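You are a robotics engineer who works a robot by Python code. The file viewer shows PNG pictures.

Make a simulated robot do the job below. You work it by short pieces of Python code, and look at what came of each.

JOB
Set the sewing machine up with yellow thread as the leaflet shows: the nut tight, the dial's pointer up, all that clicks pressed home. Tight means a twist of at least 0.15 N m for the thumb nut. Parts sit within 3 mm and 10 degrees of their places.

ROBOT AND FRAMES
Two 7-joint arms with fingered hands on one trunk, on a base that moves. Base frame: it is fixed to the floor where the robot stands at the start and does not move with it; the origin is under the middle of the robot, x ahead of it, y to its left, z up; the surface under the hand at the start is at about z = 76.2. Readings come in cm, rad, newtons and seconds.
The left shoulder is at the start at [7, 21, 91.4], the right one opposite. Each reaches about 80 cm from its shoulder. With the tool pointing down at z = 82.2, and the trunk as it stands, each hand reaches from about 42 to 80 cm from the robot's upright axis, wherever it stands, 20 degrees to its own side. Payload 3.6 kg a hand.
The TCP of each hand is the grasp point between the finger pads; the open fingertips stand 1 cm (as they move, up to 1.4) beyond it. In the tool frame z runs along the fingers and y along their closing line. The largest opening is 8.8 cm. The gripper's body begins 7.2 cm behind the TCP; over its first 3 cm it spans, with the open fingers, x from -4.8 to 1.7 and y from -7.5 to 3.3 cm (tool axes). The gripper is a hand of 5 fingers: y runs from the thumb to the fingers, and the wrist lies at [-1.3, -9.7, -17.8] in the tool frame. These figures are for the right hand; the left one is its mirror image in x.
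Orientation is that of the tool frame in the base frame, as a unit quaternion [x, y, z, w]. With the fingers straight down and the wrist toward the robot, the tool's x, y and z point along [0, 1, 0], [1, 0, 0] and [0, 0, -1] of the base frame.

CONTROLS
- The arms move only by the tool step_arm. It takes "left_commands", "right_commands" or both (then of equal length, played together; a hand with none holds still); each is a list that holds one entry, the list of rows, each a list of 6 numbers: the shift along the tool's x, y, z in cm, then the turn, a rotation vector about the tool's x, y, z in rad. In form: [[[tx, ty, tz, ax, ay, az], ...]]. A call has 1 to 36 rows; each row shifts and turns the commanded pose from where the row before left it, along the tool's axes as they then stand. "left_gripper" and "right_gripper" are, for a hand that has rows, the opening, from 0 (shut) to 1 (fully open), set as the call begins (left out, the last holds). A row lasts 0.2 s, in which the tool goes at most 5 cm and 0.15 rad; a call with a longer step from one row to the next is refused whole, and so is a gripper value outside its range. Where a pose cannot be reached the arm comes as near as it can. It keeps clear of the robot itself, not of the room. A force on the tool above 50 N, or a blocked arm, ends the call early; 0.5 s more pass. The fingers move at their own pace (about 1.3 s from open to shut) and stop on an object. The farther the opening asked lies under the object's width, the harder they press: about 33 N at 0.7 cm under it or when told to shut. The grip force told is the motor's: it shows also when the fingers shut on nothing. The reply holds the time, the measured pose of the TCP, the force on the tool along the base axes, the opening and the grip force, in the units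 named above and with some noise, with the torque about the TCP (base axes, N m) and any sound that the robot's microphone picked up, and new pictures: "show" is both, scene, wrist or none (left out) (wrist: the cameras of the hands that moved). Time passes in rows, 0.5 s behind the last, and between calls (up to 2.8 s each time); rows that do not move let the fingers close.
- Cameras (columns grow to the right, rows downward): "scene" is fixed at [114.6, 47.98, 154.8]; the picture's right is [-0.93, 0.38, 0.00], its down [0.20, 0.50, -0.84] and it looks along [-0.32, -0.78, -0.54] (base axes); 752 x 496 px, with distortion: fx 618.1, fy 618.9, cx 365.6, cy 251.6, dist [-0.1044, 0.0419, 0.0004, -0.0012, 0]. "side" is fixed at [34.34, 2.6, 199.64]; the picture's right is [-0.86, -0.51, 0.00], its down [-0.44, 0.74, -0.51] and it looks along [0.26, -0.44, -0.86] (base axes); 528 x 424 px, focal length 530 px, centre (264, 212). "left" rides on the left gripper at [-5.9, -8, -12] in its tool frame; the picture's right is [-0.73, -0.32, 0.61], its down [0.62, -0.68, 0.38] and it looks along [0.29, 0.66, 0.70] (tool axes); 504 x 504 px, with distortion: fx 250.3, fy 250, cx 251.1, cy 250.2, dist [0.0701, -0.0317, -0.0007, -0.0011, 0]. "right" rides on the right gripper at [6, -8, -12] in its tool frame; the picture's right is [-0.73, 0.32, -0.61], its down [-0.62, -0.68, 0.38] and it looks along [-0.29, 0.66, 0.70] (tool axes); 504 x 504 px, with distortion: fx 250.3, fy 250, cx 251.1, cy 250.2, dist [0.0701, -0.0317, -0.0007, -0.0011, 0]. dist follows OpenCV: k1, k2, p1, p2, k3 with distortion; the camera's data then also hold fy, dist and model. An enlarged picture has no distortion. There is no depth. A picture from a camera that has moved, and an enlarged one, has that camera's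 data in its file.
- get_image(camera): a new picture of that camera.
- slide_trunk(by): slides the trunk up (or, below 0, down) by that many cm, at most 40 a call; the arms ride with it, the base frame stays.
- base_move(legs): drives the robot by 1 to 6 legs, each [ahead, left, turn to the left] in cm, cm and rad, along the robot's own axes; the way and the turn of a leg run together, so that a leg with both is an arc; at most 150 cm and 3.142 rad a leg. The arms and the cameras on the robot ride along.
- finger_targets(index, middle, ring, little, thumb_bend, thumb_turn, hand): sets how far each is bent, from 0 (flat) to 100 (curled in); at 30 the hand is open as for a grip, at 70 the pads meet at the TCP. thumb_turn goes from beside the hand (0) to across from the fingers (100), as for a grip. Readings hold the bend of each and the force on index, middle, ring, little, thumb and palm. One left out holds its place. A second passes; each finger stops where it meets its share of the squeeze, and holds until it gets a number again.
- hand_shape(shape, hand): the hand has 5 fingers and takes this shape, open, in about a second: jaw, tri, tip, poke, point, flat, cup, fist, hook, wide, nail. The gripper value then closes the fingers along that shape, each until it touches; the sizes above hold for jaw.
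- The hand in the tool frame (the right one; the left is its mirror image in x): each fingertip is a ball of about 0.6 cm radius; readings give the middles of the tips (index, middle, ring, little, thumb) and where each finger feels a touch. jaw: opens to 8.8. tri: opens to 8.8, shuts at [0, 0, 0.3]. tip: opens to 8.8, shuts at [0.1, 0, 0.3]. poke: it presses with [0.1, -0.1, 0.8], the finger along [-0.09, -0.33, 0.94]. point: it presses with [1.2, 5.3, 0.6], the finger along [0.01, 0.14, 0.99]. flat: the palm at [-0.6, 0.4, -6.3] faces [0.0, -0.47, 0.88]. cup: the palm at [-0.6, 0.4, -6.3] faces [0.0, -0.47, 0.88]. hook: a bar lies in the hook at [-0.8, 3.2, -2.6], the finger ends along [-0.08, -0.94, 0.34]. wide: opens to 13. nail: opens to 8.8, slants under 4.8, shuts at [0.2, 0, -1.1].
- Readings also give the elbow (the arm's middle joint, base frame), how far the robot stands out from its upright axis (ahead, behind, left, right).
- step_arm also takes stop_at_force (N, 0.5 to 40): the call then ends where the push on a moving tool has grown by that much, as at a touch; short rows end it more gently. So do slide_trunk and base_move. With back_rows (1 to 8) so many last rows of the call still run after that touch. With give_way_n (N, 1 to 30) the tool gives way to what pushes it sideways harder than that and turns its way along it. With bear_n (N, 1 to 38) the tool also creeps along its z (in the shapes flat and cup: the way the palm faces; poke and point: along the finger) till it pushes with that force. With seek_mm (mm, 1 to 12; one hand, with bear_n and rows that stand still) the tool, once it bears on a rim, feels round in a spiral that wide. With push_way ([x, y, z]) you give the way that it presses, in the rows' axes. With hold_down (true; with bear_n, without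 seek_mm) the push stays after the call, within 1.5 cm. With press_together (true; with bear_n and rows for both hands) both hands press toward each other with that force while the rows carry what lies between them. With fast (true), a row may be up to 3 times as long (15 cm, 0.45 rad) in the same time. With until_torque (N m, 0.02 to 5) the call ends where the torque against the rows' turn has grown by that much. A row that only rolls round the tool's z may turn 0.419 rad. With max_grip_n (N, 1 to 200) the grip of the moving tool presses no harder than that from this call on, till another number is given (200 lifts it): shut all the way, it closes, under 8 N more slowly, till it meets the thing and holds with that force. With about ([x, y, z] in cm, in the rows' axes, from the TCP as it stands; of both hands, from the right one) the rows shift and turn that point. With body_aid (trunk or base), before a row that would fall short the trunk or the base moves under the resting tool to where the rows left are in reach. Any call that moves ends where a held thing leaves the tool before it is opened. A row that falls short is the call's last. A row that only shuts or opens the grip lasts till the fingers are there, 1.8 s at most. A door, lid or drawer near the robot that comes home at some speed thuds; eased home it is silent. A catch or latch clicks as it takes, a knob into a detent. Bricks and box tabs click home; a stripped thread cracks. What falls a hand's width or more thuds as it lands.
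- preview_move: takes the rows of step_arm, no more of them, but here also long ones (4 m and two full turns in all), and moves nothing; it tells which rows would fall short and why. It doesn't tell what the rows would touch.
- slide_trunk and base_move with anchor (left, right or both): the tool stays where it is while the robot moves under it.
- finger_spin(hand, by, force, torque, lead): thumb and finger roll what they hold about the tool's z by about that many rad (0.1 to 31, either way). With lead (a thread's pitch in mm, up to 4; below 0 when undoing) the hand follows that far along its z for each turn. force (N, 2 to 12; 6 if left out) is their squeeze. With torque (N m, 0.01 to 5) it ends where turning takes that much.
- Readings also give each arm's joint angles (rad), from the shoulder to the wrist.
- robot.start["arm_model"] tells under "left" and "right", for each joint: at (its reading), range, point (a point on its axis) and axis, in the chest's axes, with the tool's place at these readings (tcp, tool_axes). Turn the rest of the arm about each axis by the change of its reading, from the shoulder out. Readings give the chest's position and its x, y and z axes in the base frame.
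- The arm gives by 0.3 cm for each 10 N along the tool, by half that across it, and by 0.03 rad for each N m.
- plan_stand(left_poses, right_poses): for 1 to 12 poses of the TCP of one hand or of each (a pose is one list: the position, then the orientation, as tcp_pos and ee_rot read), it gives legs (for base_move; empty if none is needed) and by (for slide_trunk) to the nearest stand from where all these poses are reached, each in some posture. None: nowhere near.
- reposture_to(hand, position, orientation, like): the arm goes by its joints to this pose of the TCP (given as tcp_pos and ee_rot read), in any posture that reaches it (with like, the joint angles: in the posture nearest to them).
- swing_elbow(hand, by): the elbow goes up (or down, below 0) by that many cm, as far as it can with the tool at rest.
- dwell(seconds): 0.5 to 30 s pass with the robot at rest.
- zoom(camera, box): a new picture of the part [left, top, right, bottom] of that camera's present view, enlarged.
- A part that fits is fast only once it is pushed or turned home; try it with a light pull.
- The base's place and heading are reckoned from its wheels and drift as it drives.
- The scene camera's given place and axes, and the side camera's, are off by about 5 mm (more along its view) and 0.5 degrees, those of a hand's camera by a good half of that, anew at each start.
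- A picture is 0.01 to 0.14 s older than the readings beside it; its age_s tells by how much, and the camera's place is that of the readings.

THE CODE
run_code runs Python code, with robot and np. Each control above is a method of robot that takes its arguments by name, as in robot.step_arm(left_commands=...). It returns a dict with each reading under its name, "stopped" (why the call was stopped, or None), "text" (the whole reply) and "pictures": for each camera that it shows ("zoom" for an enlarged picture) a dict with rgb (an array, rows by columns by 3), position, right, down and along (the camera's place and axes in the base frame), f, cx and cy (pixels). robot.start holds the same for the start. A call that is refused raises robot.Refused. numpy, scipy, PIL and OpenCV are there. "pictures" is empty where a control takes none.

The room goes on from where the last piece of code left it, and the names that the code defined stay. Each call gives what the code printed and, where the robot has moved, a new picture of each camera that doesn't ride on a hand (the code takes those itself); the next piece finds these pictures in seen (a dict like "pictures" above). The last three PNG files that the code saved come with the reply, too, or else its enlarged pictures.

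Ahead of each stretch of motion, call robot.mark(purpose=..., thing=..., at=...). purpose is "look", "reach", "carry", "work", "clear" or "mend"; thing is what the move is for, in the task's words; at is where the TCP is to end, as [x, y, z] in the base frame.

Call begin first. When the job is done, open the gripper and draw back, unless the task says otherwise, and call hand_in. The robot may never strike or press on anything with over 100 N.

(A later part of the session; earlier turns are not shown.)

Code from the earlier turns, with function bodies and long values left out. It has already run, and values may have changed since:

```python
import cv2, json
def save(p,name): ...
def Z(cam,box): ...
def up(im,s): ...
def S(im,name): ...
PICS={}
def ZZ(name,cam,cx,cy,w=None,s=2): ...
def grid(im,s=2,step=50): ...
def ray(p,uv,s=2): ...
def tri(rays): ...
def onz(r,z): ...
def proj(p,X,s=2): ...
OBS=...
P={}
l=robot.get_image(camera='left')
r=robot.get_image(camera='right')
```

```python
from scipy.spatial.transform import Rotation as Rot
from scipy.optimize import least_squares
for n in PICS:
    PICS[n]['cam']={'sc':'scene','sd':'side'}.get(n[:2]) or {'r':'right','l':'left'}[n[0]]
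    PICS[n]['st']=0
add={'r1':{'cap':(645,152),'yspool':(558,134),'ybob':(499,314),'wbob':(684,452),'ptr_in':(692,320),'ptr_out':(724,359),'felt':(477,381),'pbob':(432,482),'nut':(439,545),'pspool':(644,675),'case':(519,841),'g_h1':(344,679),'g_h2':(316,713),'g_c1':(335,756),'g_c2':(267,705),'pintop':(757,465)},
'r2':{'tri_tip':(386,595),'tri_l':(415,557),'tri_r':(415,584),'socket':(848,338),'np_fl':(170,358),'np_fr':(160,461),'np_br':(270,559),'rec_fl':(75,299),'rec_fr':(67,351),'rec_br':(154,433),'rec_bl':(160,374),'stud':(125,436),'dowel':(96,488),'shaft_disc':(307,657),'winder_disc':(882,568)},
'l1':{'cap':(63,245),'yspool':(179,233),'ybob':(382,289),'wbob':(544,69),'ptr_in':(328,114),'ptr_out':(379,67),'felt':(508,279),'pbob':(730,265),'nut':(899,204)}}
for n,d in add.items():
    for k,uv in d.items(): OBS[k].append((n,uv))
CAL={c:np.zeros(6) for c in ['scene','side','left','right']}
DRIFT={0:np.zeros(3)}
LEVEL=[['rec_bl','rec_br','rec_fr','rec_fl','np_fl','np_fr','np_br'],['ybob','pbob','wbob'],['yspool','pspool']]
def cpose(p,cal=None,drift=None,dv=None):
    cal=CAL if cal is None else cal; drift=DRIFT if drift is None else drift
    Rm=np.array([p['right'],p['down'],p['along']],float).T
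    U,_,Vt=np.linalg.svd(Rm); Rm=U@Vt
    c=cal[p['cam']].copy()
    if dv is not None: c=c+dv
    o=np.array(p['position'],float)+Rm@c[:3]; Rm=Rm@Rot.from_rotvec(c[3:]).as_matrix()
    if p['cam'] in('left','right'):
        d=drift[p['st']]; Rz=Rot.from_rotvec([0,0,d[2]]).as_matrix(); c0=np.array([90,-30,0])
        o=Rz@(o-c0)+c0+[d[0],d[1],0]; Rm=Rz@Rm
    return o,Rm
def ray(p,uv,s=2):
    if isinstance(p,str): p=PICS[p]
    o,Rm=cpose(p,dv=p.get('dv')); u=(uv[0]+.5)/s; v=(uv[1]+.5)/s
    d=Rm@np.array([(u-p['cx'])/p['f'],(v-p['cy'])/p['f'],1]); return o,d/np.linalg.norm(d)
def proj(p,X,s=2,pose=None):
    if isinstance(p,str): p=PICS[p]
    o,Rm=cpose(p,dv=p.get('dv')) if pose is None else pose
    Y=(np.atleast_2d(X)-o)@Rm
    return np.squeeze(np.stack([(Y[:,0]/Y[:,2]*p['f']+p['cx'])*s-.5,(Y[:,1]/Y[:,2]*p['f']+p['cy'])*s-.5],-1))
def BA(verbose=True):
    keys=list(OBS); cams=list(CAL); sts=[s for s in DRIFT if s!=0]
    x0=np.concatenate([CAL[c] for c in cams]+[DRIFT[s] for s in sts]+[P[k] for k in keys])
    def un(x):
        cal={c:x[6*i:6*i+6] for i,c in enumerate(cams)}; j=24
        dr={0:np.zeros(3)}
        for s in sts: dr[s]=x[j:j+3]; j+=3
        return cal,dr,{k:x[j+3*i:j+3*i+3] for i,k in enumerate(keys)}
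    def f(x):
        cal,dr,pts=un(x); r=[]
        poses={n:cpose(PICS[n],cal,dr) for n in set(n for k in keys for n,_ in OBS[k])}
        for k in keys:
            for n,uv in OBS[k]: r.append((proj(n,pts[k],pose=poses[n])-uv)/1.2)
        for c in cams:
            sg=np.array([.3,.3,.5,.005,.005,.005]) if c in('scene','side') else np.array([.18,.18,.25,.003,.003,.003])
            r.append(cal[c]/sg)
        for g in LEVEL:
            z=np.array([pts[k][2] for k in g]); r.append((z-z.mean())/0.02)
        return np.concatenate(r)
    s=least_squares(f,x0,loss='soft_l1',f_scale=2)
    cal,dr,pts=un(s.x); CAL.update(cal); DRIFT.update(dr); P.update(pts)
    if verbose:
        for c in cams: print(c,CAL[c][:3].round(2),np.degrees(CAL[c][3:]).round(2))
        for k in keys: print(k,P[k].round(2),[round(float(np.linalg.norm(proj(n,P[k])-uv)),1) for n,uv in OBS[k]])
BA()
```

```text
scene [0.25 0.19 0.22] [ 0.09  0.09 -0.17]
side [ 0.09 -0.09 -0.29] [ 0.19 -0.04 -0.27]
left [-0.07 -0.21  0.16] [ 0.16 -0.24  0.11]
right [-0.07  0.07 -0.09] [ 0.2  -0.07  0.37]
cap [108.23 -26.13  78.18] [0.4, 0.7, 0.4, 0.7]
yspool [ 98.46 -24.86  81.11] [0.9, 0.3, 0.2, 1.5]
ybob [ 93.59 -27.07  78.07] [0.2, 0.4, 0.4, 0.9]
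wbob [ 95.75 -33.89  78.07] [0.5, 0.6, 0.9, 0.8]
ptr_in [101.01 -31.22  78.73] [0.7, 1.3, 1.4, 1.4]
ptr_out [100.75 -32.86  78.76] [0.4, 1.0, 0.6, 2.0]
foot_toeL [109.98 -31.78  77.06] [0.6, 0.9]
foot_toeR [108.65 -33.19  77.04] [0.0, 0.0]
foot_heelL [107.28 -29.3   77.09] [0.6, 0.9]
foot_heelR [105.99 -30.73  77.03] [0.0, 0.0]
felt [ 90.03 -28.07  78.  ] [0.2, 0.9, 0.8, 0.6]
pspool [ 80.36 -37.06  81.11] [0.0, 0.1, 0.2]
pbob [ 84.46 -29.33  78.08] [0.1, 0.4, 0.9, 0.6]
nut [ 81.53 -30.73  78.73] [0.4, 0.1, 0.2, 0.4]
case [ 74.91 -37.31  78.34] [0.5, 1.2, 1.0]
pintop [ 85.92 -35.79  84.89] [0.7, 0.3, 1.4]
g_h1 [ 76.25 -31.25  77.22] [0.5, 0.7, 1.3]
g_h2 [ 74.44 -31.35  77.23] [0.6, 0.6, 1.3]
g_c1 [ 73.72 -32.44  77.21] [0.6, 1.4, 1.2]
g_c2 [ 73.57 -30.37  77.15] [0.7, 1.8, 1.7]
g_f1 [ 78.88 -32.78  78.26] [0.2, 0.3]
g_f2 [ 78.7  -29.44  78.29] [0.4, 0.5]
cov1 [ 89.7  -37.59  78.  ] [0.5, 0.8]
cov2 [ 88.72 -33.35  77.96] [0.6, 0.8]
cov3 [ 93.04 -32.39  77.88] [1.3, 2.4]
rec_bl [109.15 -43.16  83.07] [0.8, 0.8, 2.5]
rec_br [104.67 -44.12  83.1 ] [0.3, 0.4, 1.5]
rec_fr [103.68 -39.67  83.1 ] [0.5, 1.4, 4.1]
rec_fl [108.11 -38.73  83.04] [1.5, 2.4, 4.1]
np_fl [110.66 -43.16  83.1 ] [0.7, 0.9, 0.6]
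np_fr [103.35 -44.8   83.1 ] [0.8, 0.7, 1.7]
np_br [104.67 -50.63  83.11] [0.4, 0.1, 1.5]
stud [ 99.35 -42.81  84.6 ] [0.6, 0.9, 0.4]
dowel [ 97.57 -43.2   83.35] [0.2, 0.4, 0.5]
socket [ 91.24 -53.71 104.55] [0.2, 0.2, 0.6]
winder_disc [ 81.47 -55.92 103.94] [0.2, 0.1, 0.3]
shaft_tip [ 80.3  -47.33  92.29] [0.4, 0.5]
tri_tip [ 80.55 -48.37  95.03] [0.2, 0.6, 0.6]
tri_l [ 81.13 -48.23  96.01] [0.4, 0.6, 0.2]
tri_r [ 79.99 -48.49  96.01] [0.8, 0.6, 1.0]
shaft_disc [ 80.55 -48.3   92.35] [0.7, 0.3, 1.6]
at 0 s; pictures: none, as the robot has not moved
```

```python
def frame():
    global MO,MR
    d=(P['np_fr']-P['np_fl'])+(P['rec_br']-P['rec_bl'])+(P['rec_fr']-P['rec_fl'])+(P['winder_disc']-P['socket'])*2+(P['dowel']-P['stud'])
    d[2]=0; a=d/np.linalg.norm(d); b=np.array([-a[1],a[0],0]); MR=np.array([a,b,[0,0,1]]).T
    MO=np.mean([P[k] for k in['rec_bl','rec_br','rec_fr','rec_fl']],0)
frame()
def toM(X): return (np.asarray(X)-MO)@MR
def frM(X): return np.asarray(X,float)@MR.T+MO
print(MO,np.degrees(np.arctan2(MR[1,0],MR[0,0])))
for k in P: print(k,toM(P[k]).round(2))
def line(im,p,A,B,s=2,col=(255,0,0)):
    a=proj(p,A,s);b=proj(p,B,s); cv2.line(im,tuple(int(round(t*4)) for t in a),tuple(int(round(t*4)) for t in b),col,1,cv2.LINE_AA,2)
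def boxM(im,p,lo,hi,s=2,col=(255,0,0)):
    import itertools
    C=[np.array(c) for c in itertools.product(*zip(lo,hi))]
    for i in range(8):
        for j in range(i):
            if (C[i]!=C[j]).sum()==1: line(im,p,frM(C[i]),frM(C[j]),s,col)
def reg(name,p,cam,st=None):
    p['cam']=cam; p['st']=ST if st is None else st; PICS[name]=p; return p
ST=0
def ZZ(name,cam,cx,cy,w=None):
    W,H=(752,496) if cam=='scene' else ((528,424) if cam=='side' else (504,504))
    if w is None: w=W/6
    h=w*H/W
    cx=min(max(cx,w/2),W-w/2); cy=min(max(cy,h/2),H-h/2)
    return reg(name,Z(cam,[round(cx-w/2),round(cy-h/2),round(cx+w/2),round(cy+h/2)]),cam)
ZZ('scM','scene',270,265,350); ZZ('sdM','side',165,170,200)
BOX={'bed':([-5.5,-4.5,-6.3],[30.5,12.5,0]),'head':([-3,3.4,5.2],[3.5,11.5,20.6]),'arm':([2,3.6,13],[30,11.2,20.6]),'col':([22,1.2,0],[31,12,18.5])}
def showM(names):
    for n,fn in zip(names,['a.png','b.png','c.png']):
        im=up(PICS[n]['rgb'],2).copy()
        for lo,hi in BOX.values(): boxM(im,n,lo,hi)
        S(im,fn)
showM(['scM','sdM','r2'])
```

```text
[106.40313386 -41.42051802  83.07960926] -167.44012903788573
cap [ -5.1  -14.53  -4.9 ]
yspool [  4.15 -17.89  -1.97]
ybob [  9.38 -16.79  -5.01]
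wbob [ 8.76 -9.66 -5.01]
ptr_in [  3.04 -11.13  -4.35]
ptr_out [ 3.65 -9.59 -4.32]
foot_toeL [-5.59 -8.64 -6.02]
foot_toeR [-3.98 -7.55 -6.04]
foot_heelL [ -3.5  -11.64  -5.99]
foot_heelR [ -1.92 -10.52  -6.05]
felt [ 13.08 -16.6   -5.08]
pspool [24.47 -9.92 -1.97]
pbob [ 18.79 -16.57  -5.  ]
nut [ 21.95 -15.85  -4.35]
case [ 29.84 -10.86  -4.74]
pintop [18.77 -9.95  1.81]
g_h1 [ 27.22 -16.48  -5.86]
g_h2 [ 29.01 -16.78  -5.85]
g_c1 [ 29.95 -15.87  -5.87]
g_c2 [ 29.64 -17.93  -5.93]
g_f1 [ 24.98 -14.42  -4.82]
g_f2 [ 24.44 -17.72  -4.79]
cov1 [15.47 -7.37 -5.08]
cov2 [ 15.5  -11.72  -5.12]
cov3 [ 11.08 -11.72  -5.2 ]
rec_bl [-2.3   2.29 -0.01]
rec_br [2.28 2.26 0.02]
rec_fr [ 2.27 -2.3   0.02]
rec_fl [-2.25 -2.25 -0.04]
np_fl [-3.77  2.62  0.02]
np_fr [3.72 2.64 0.02]
np_br [3.69 8.61 0.03]
stud [ 7.19 -0.18  1.52]
dowel [ 9.01 -0.18  0.27]
socket [17.47  8.69 21.47]
winder_disc [27.49  8.73 20.86]
shaft_tip [26.76  0.09  9.21]
tri_tip [26.74  1.16 11.95]
tri_l [26.14  1.15 12.93]
tri_r [27.32  1.16 12.93]
shaft_disc [26.74  1.1   9.27]
at 0 s; pictures: a.png, b.png, c.png
```

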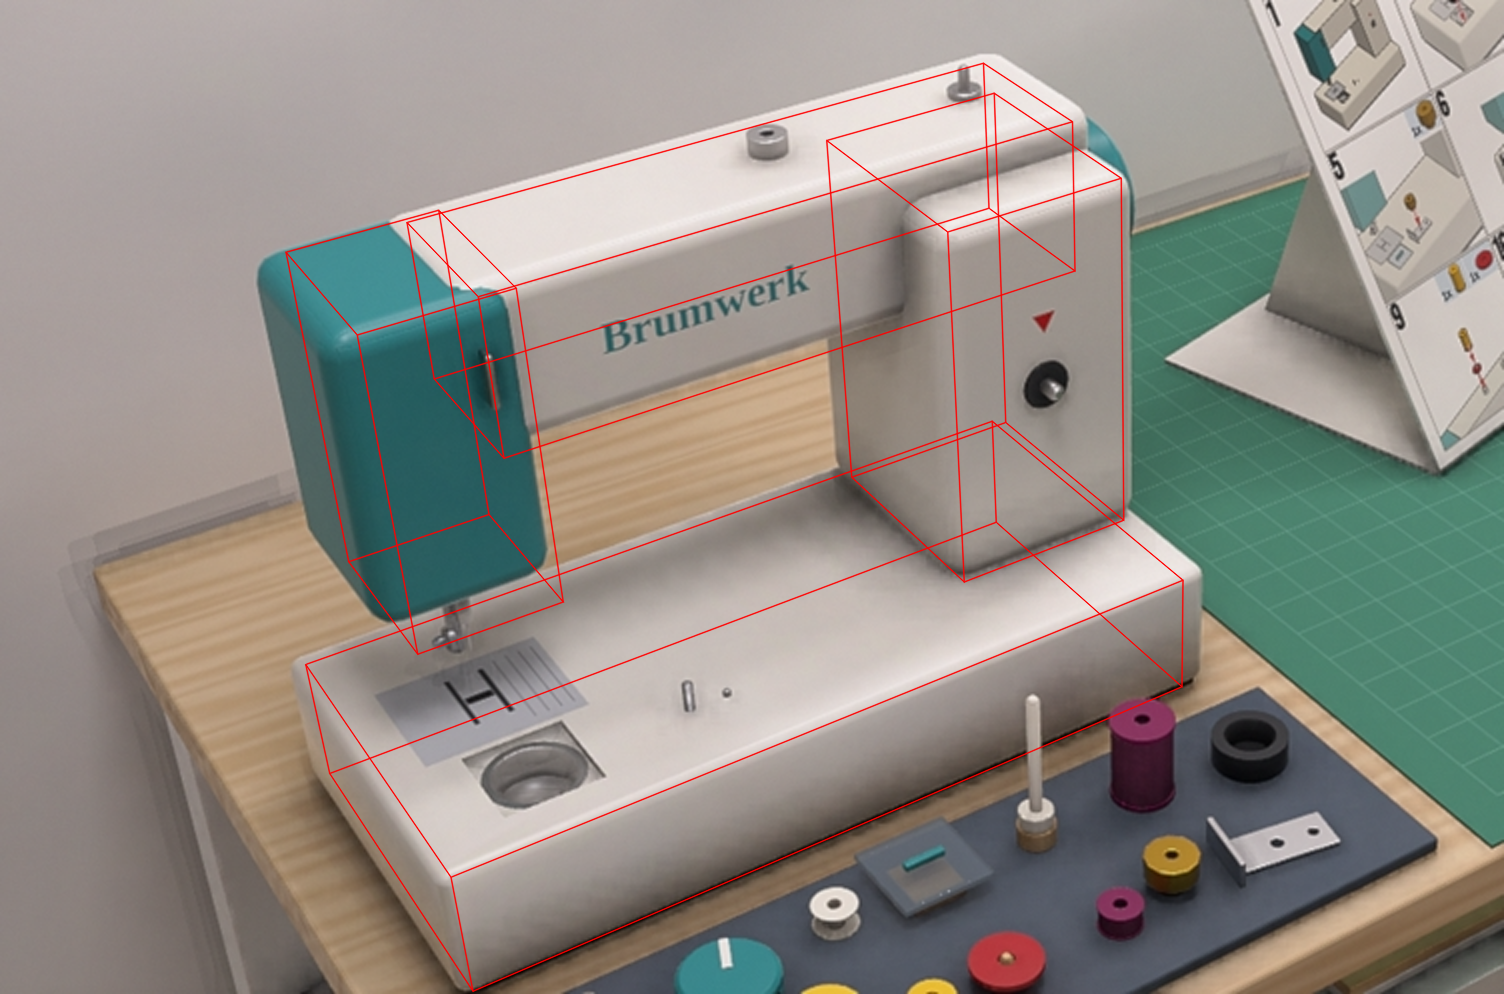

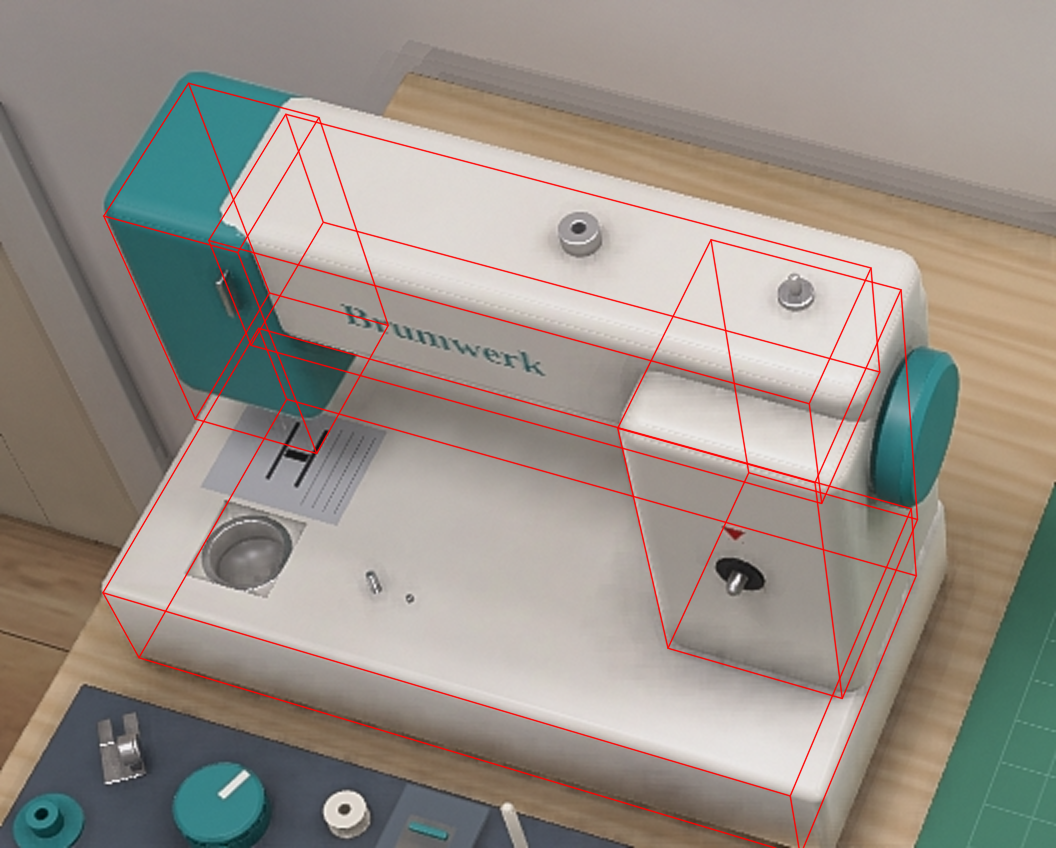

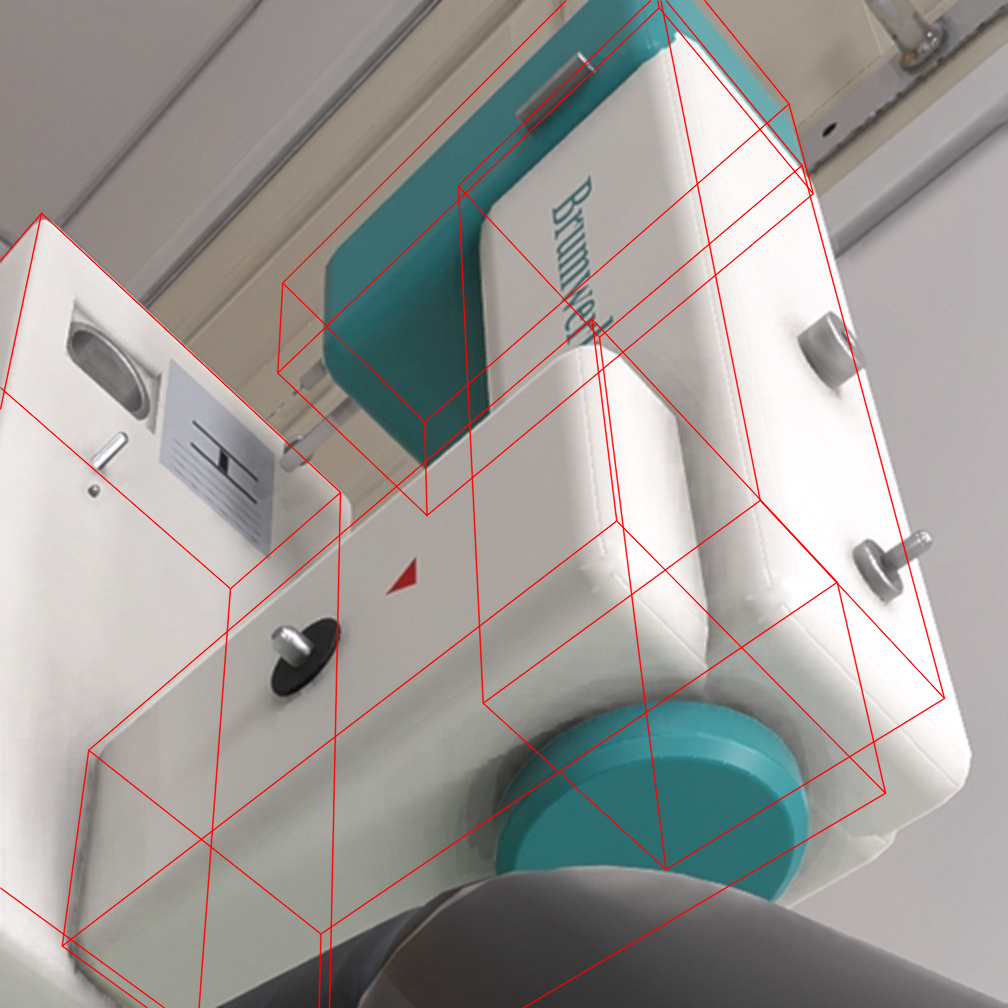

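```python
BOX={'bed':([-5.8,-4.3,-6.3],[31.8,13.4,0]),'head':([-3.8,4.0,6.4],[3.6,12.4,20.5]),'arm':([1.7,4.2,13.5],[31.7,12.2,20.5]),'col':([21.8,1.2,0],[31.8,13.2,18.4])}
ZZ('r3','right',310,138,40)
showM(['scM','r2'])
S(up(PICS['r3']['rgb'],2),'c.png')
def onM(r,ax,val):
    o,d=r; o=toM(o); d=d@MR; return o+d*(val-o[ax])/d[ax]
print('presser',toM(tri([ray('sc3',(497,365)),ray('r2',(296,452))])[0]))
print('lever top',toM(tri([ray('scM',(484,354)),ray('sdM',(224,276)),ray('r2',(588,62))])[0]))
print('lever bot',toM(tri([ray('scM',(491,408)),ray('sdM',(232,316)),ray('r2',(523,122))])[0]))
full_sc=ZZ('scF','scene',376,248,752); full_sd=ZZ('sdF','side',264,212,528); ZZ('lF','left',252,252,504); ZZ('rF','right',252,252,504)
for n in ['scF','lF']: print({k:v for k,v in PICS[n].items() if k in('f','cx','cy')})
print('table corner',toM(onz(ray('r1',(468,3)),76.4)), toM(onz(ray('sdM',(407,73)),76.4)), toM(onz(ray('r1',(0,890)),76.4)))
```

```text
presser [-0.16366279  7.62217492  2.11615849]
lever top [ 1.93451213  3.68336172 17.97196537]
lever bot [ 1.82614672  3.50836214 15.50057021]
{'f': 588.8, 'cx': 363.9, 'cy': 252.4}
{'f': 252.9, 'cx': 249.5, 'cy': 249.0}
table corner [ -8.43738907 -21.84490465  -6.67960926] [-9.32265633 36.04472666 -6.67960926] [ 39.2139073  -21.33024388  -6.67960926]
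at 0 s; pictures: a.png, b.png, c.png
```

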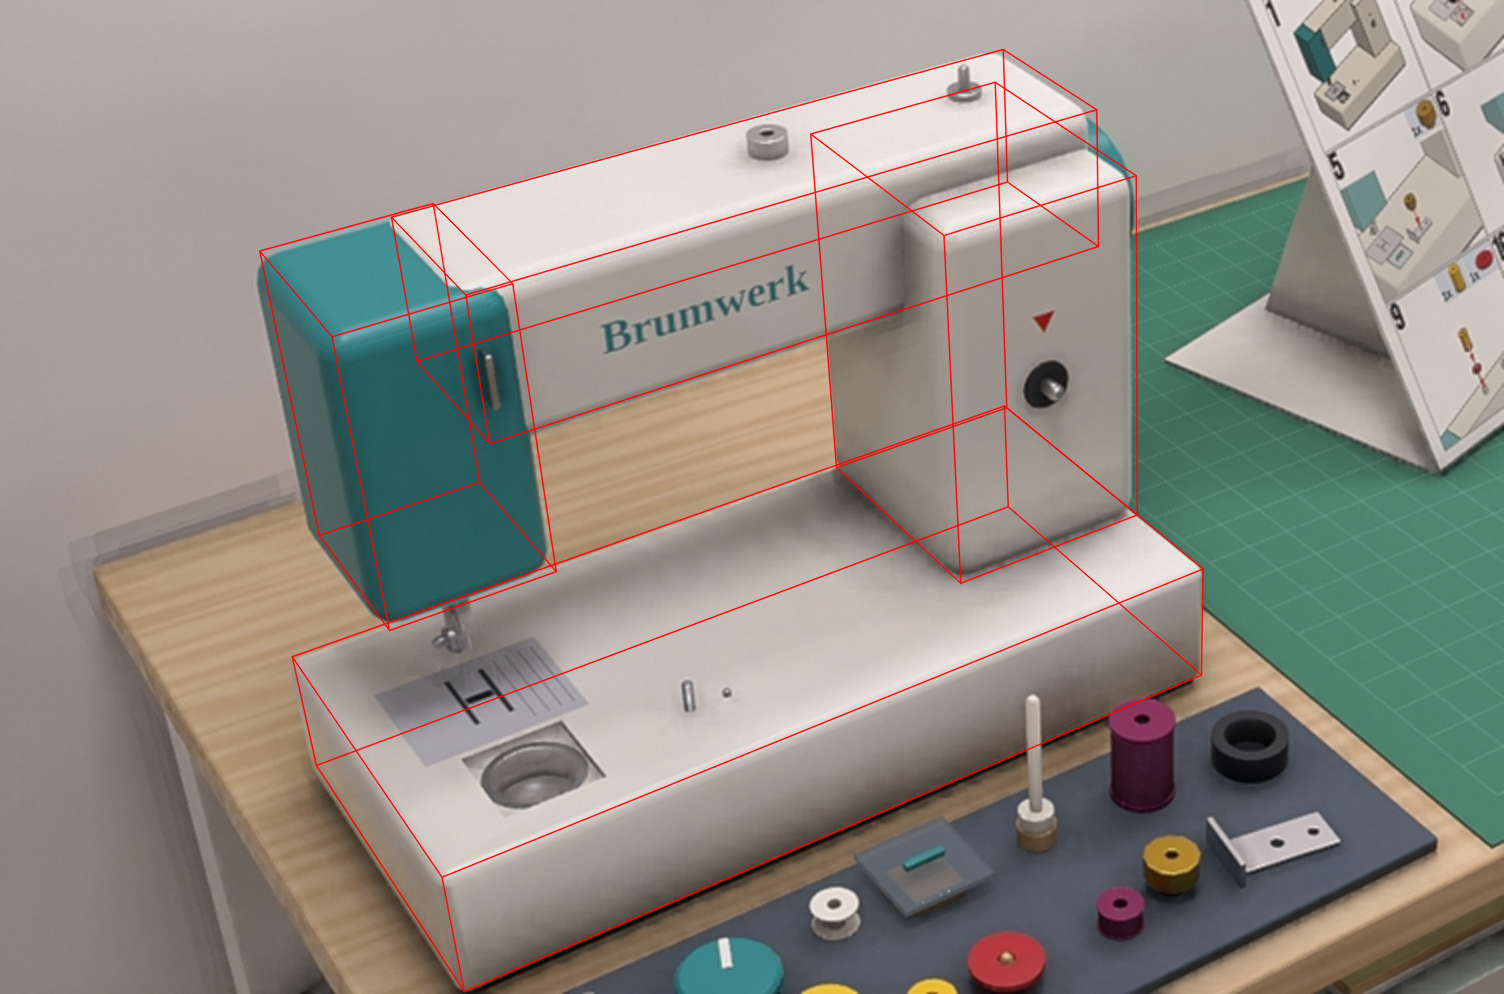

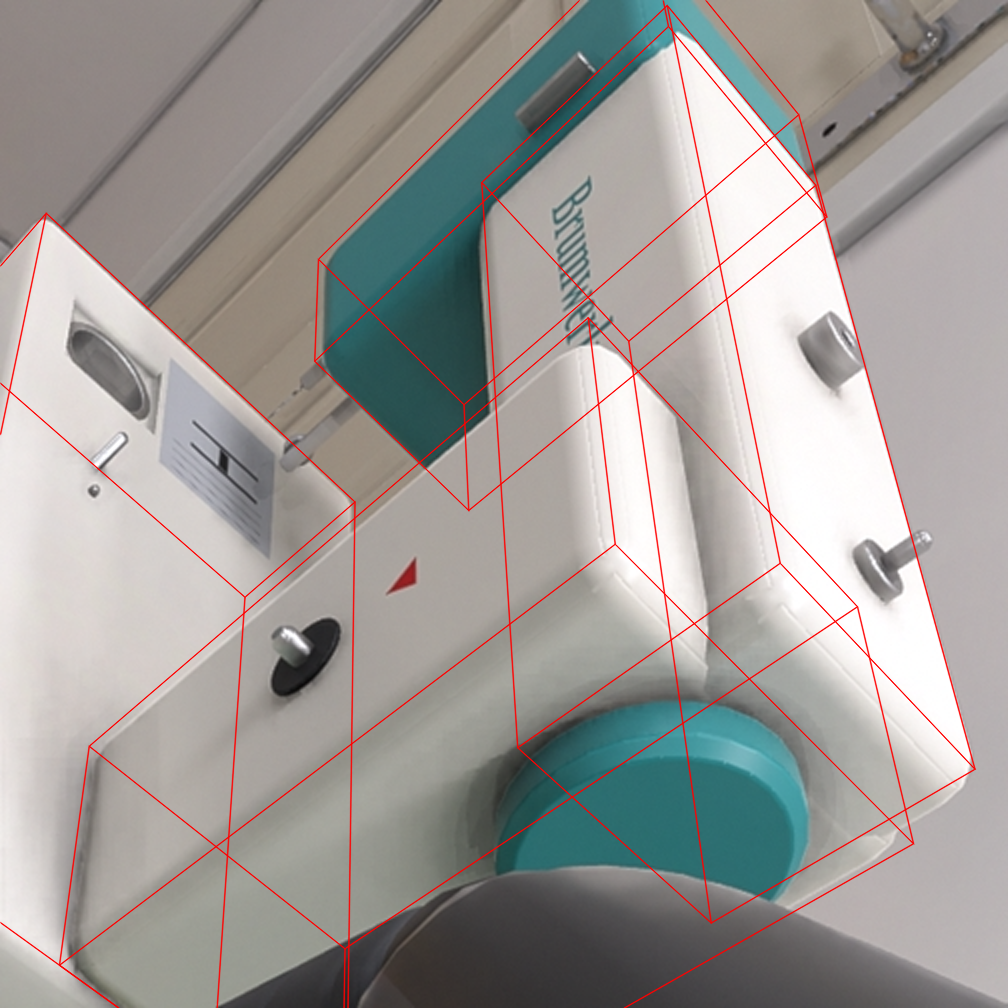

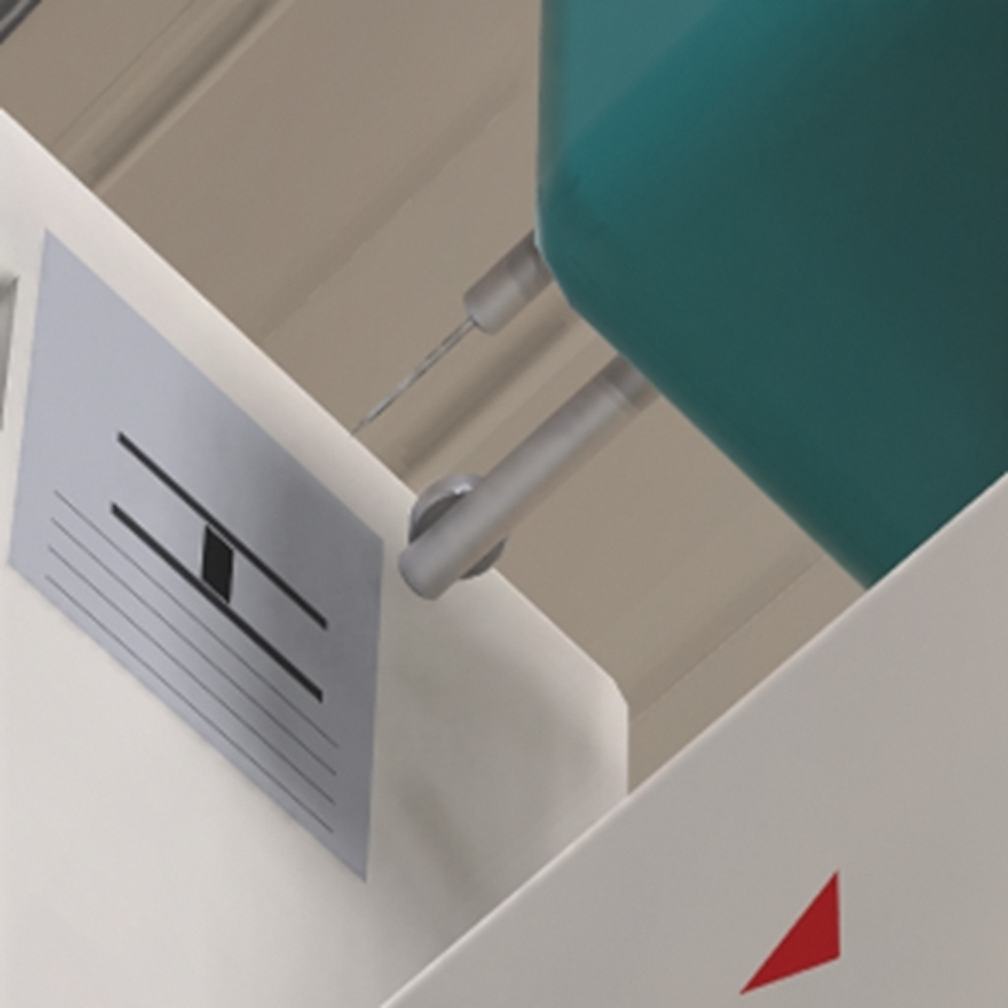

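```python
S(grid(PICS['lF']['rgb'],2),'a.png');S(grid(PICS['rF']['rgb'],2),'b.png');S(grid(PICS['scF']['rgb'],2),'c.png')
```

```text
at 0 s; pictures: a.png, b.png, c.png
```

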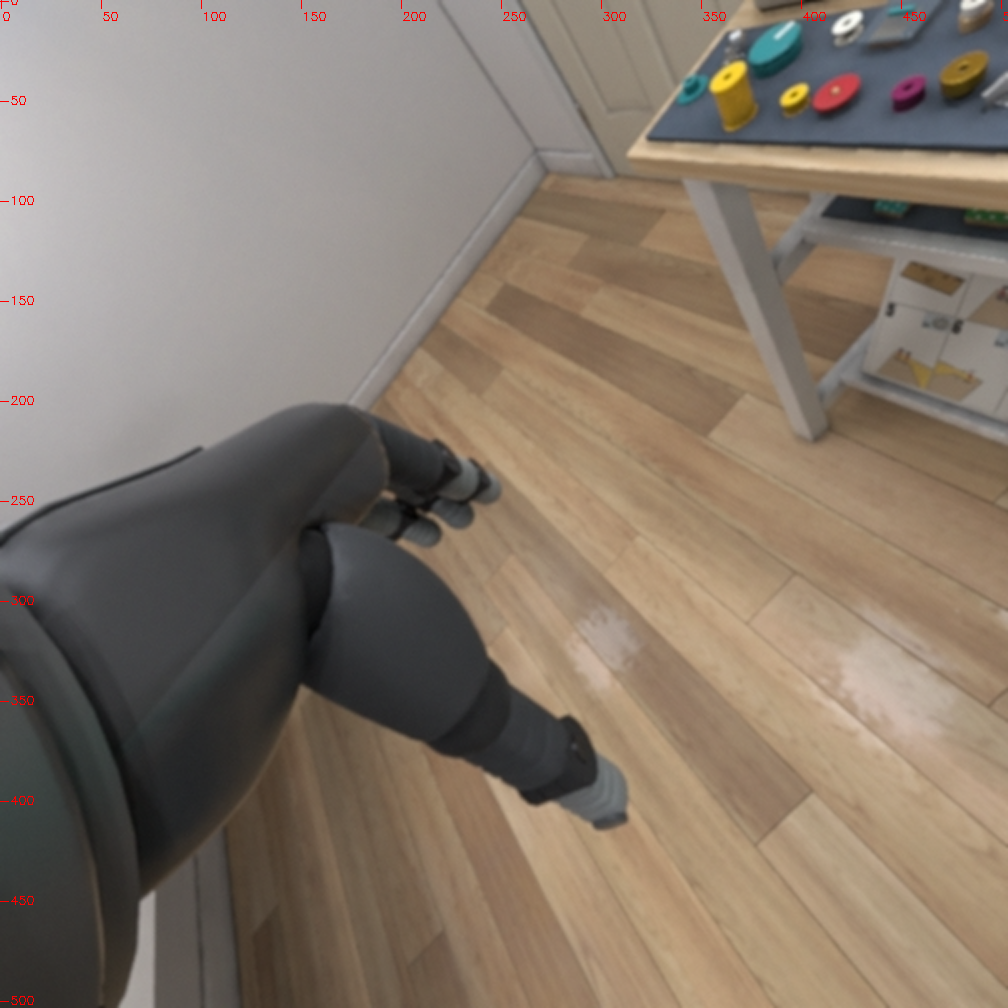

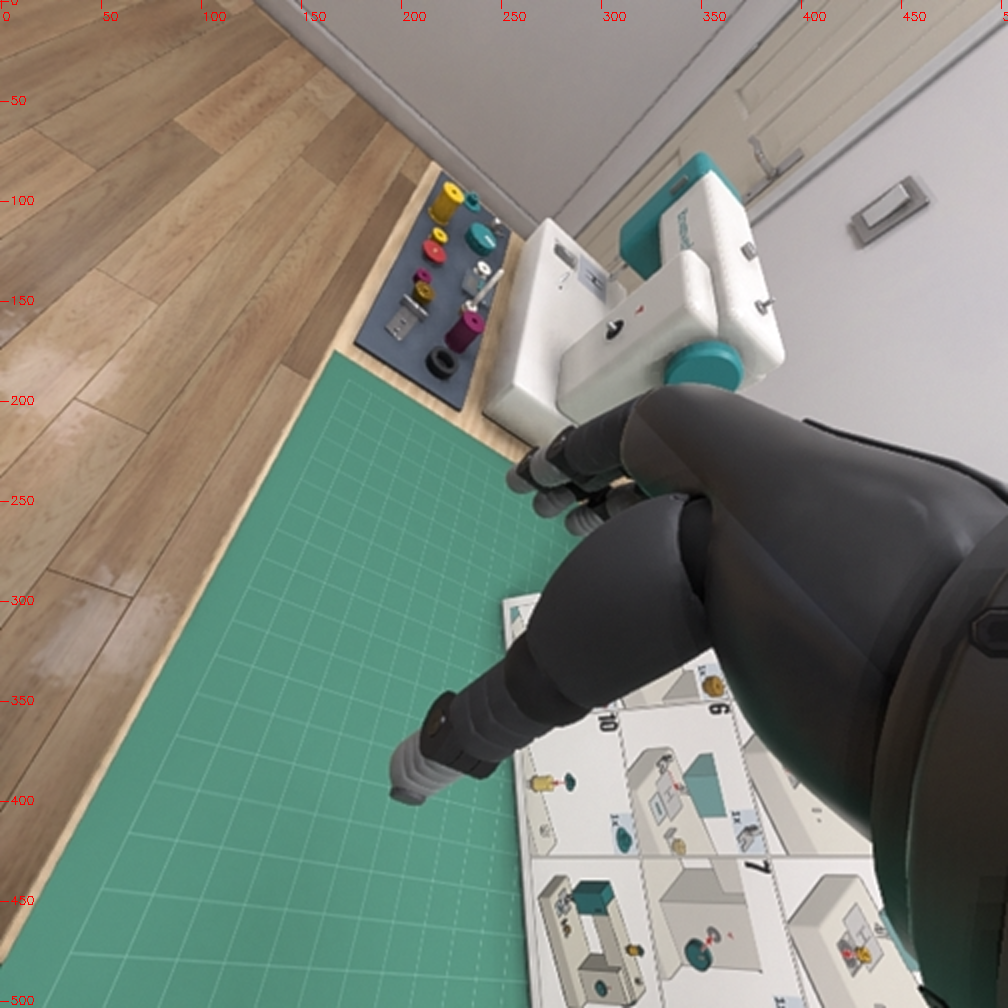

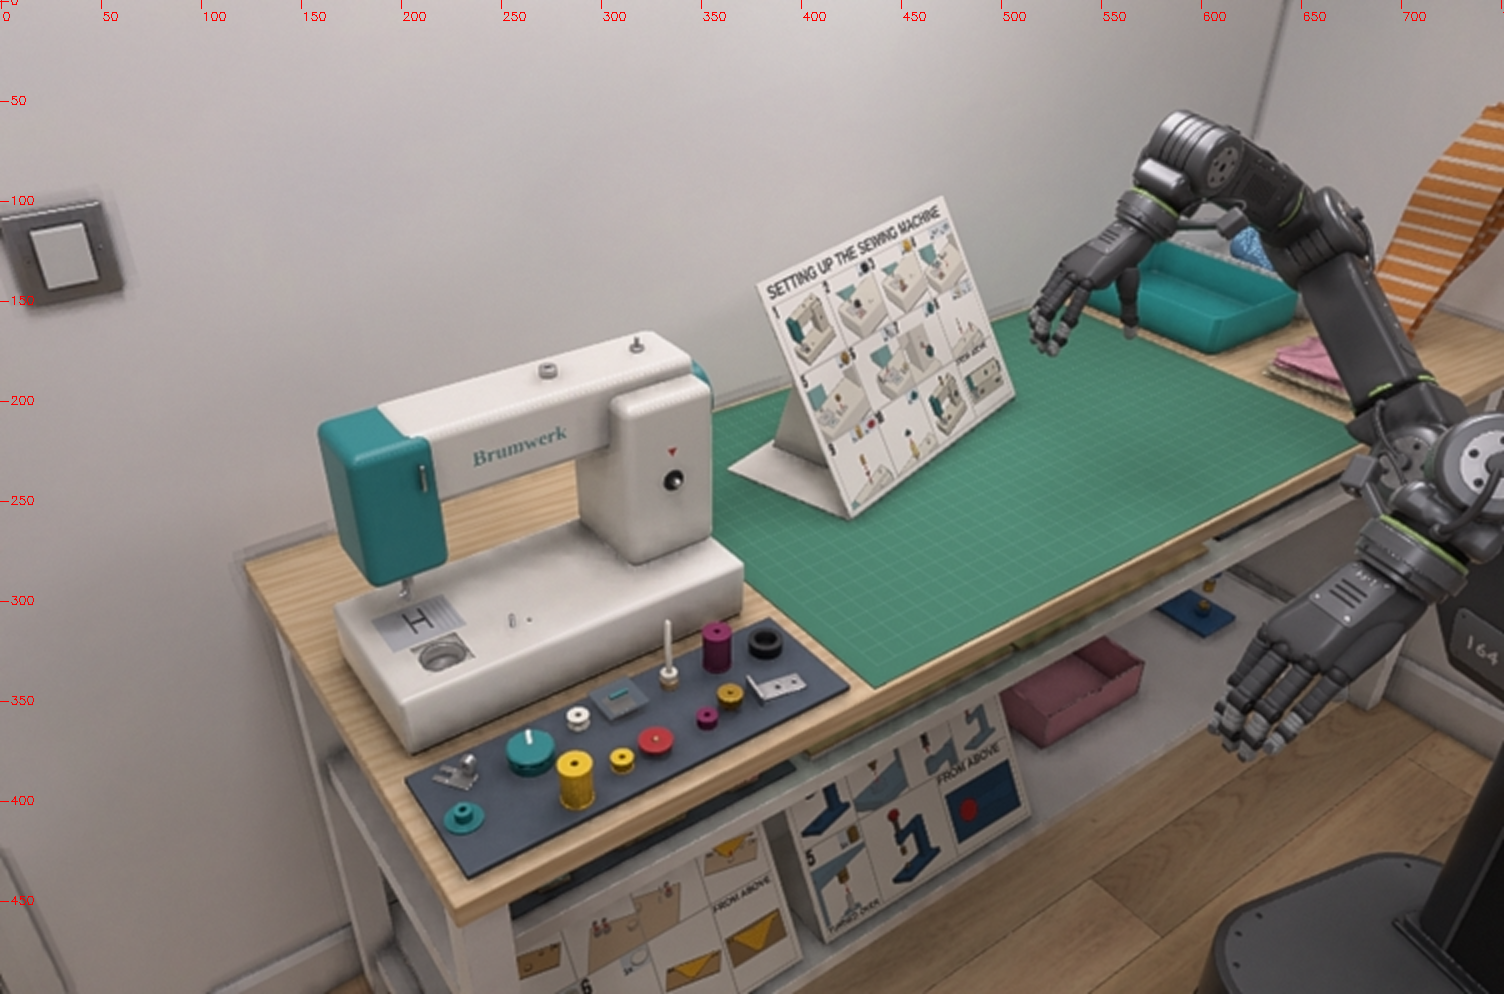

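```python
print('wall corner',toM(onz(ray('lF',(545,175)),0)),'leg',toM(onz(ray('lF',(815,440)),0)), 'wall',toM(onz(ray('rF',(430,160)),0)))
print('leaflet', toM(onz(ray('scF',(851,518)),76.6)),toM(onz(ray('scF',(1015,398)),76.6)), toM(tri([ray('scF',(756,287)),ray('sdF',(632,284))])[0]),toM(tri([ray('scF',(941,197)),ray('sdF',(997,294))])[0]))
robot.mark(purpose="reach",thing="bobbin case",at=[74.9,-37.3,78.0])
R_=robot.hand_shape(shape="tip",hand="right")
print(R_['text'])
S(up(ZZ('scR2','scene',560,135)['rgb'],2),'a.png')
S(up(ZZ('sdR2','side',375,280)['rgb'],2),'b.png')
S(up(ZZ('rF2','right',252,252,504)['rgb'],2),'c.png')
```

```text
wall corner [-172.89205228   34.42083812  -83.07960926] leg [ -3.73247742 -16.80422925 -83.07960926] wall [-169.11956596  -20.60476691  -83.07960926]
leaflet [53.25593136  3.33516776 -6.47960926] [92.83867879 14.14671859 -6.47960926] [48.86624742 17.67840397 19.40986495] [89.17143613 29.37696175 19.46990609]
clock: 0.9
left_tcp_pos: [56.29, 6.76, 99.05]
left_ee_rot: [0.707, 0.707, 0.0, -0.001]
left_wrist_force: [1.2, 0.8, 0.3]
left_moment: [0.01, 0.01, -0.02]
left_width: 8.77
left_finger_force: 0.2
left_shape: jaw
left_bend: [30.0, 30.0, 30.0, 30.0, 30.0, 97.0]
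left_finger forces: [0.0, 0.0, 0.0, 0.0, 0.1, 0.0]
left_fingertips: [[-0.52, 4.83, 0.25], [0.89, 4.94, 0.31], [2.3, 5.03, 0.02], [3.61, 4.83, -1.64], [0.03, -5.0, 0.09]]
left_joint angles: [2.272, 0.419, -1.761, 1.44, 1.644, -1.412, 1.009]
left_elbow: [29.52, 30.76, 109.76]
right_tcp_pos: [37.29, -40.92, 103.24]
right_ee_rot: [0.707, 0.708, 0.0, -0.002]
right_wrist_force: [-0.2, -0.4, -0.3]
right_moment: [-0.02, 0.06, -0.02]
right_width: 8.82
right_finger_force: 0.0
right_shape: tip
right_bend: [31.0, 90.0, 92.0, 92.0, 33.0, 97.0]
right_finger forces: [0.1, 0.0, 0.1, 0.1, 0.0, 0.0]
right_fingertips: [[0.02, 4.85, 0.18], [-0.63, -0.32, -3.61], [-2.14, -0.62, -4.21], [-3.12, -0.79, -4.67], [0.03, -4.99, 0.11]]
right_joint angles: [0.468, 2.119, 0.122, 1.794, 2.086, -1.384, 0.258]
right_elbow: [1.99, -46.98, 107.09]
trunk travel left (down, up): [-45.0, 49.0]
robot x, y, heading: [-0.11, -0.33, -0.001]
stands out: [62.8, 26.7, 37.8, 54.4]
chest position: [0.06, -0.17, 91.4]
chest axes: [[1.0, 0.0, -0.002], [0.0, 1.0, 0.0011], [0.002, -0.0011, 1.0]]
at 1 s; pictures: scene, side, a.png, b.png, c.png
```

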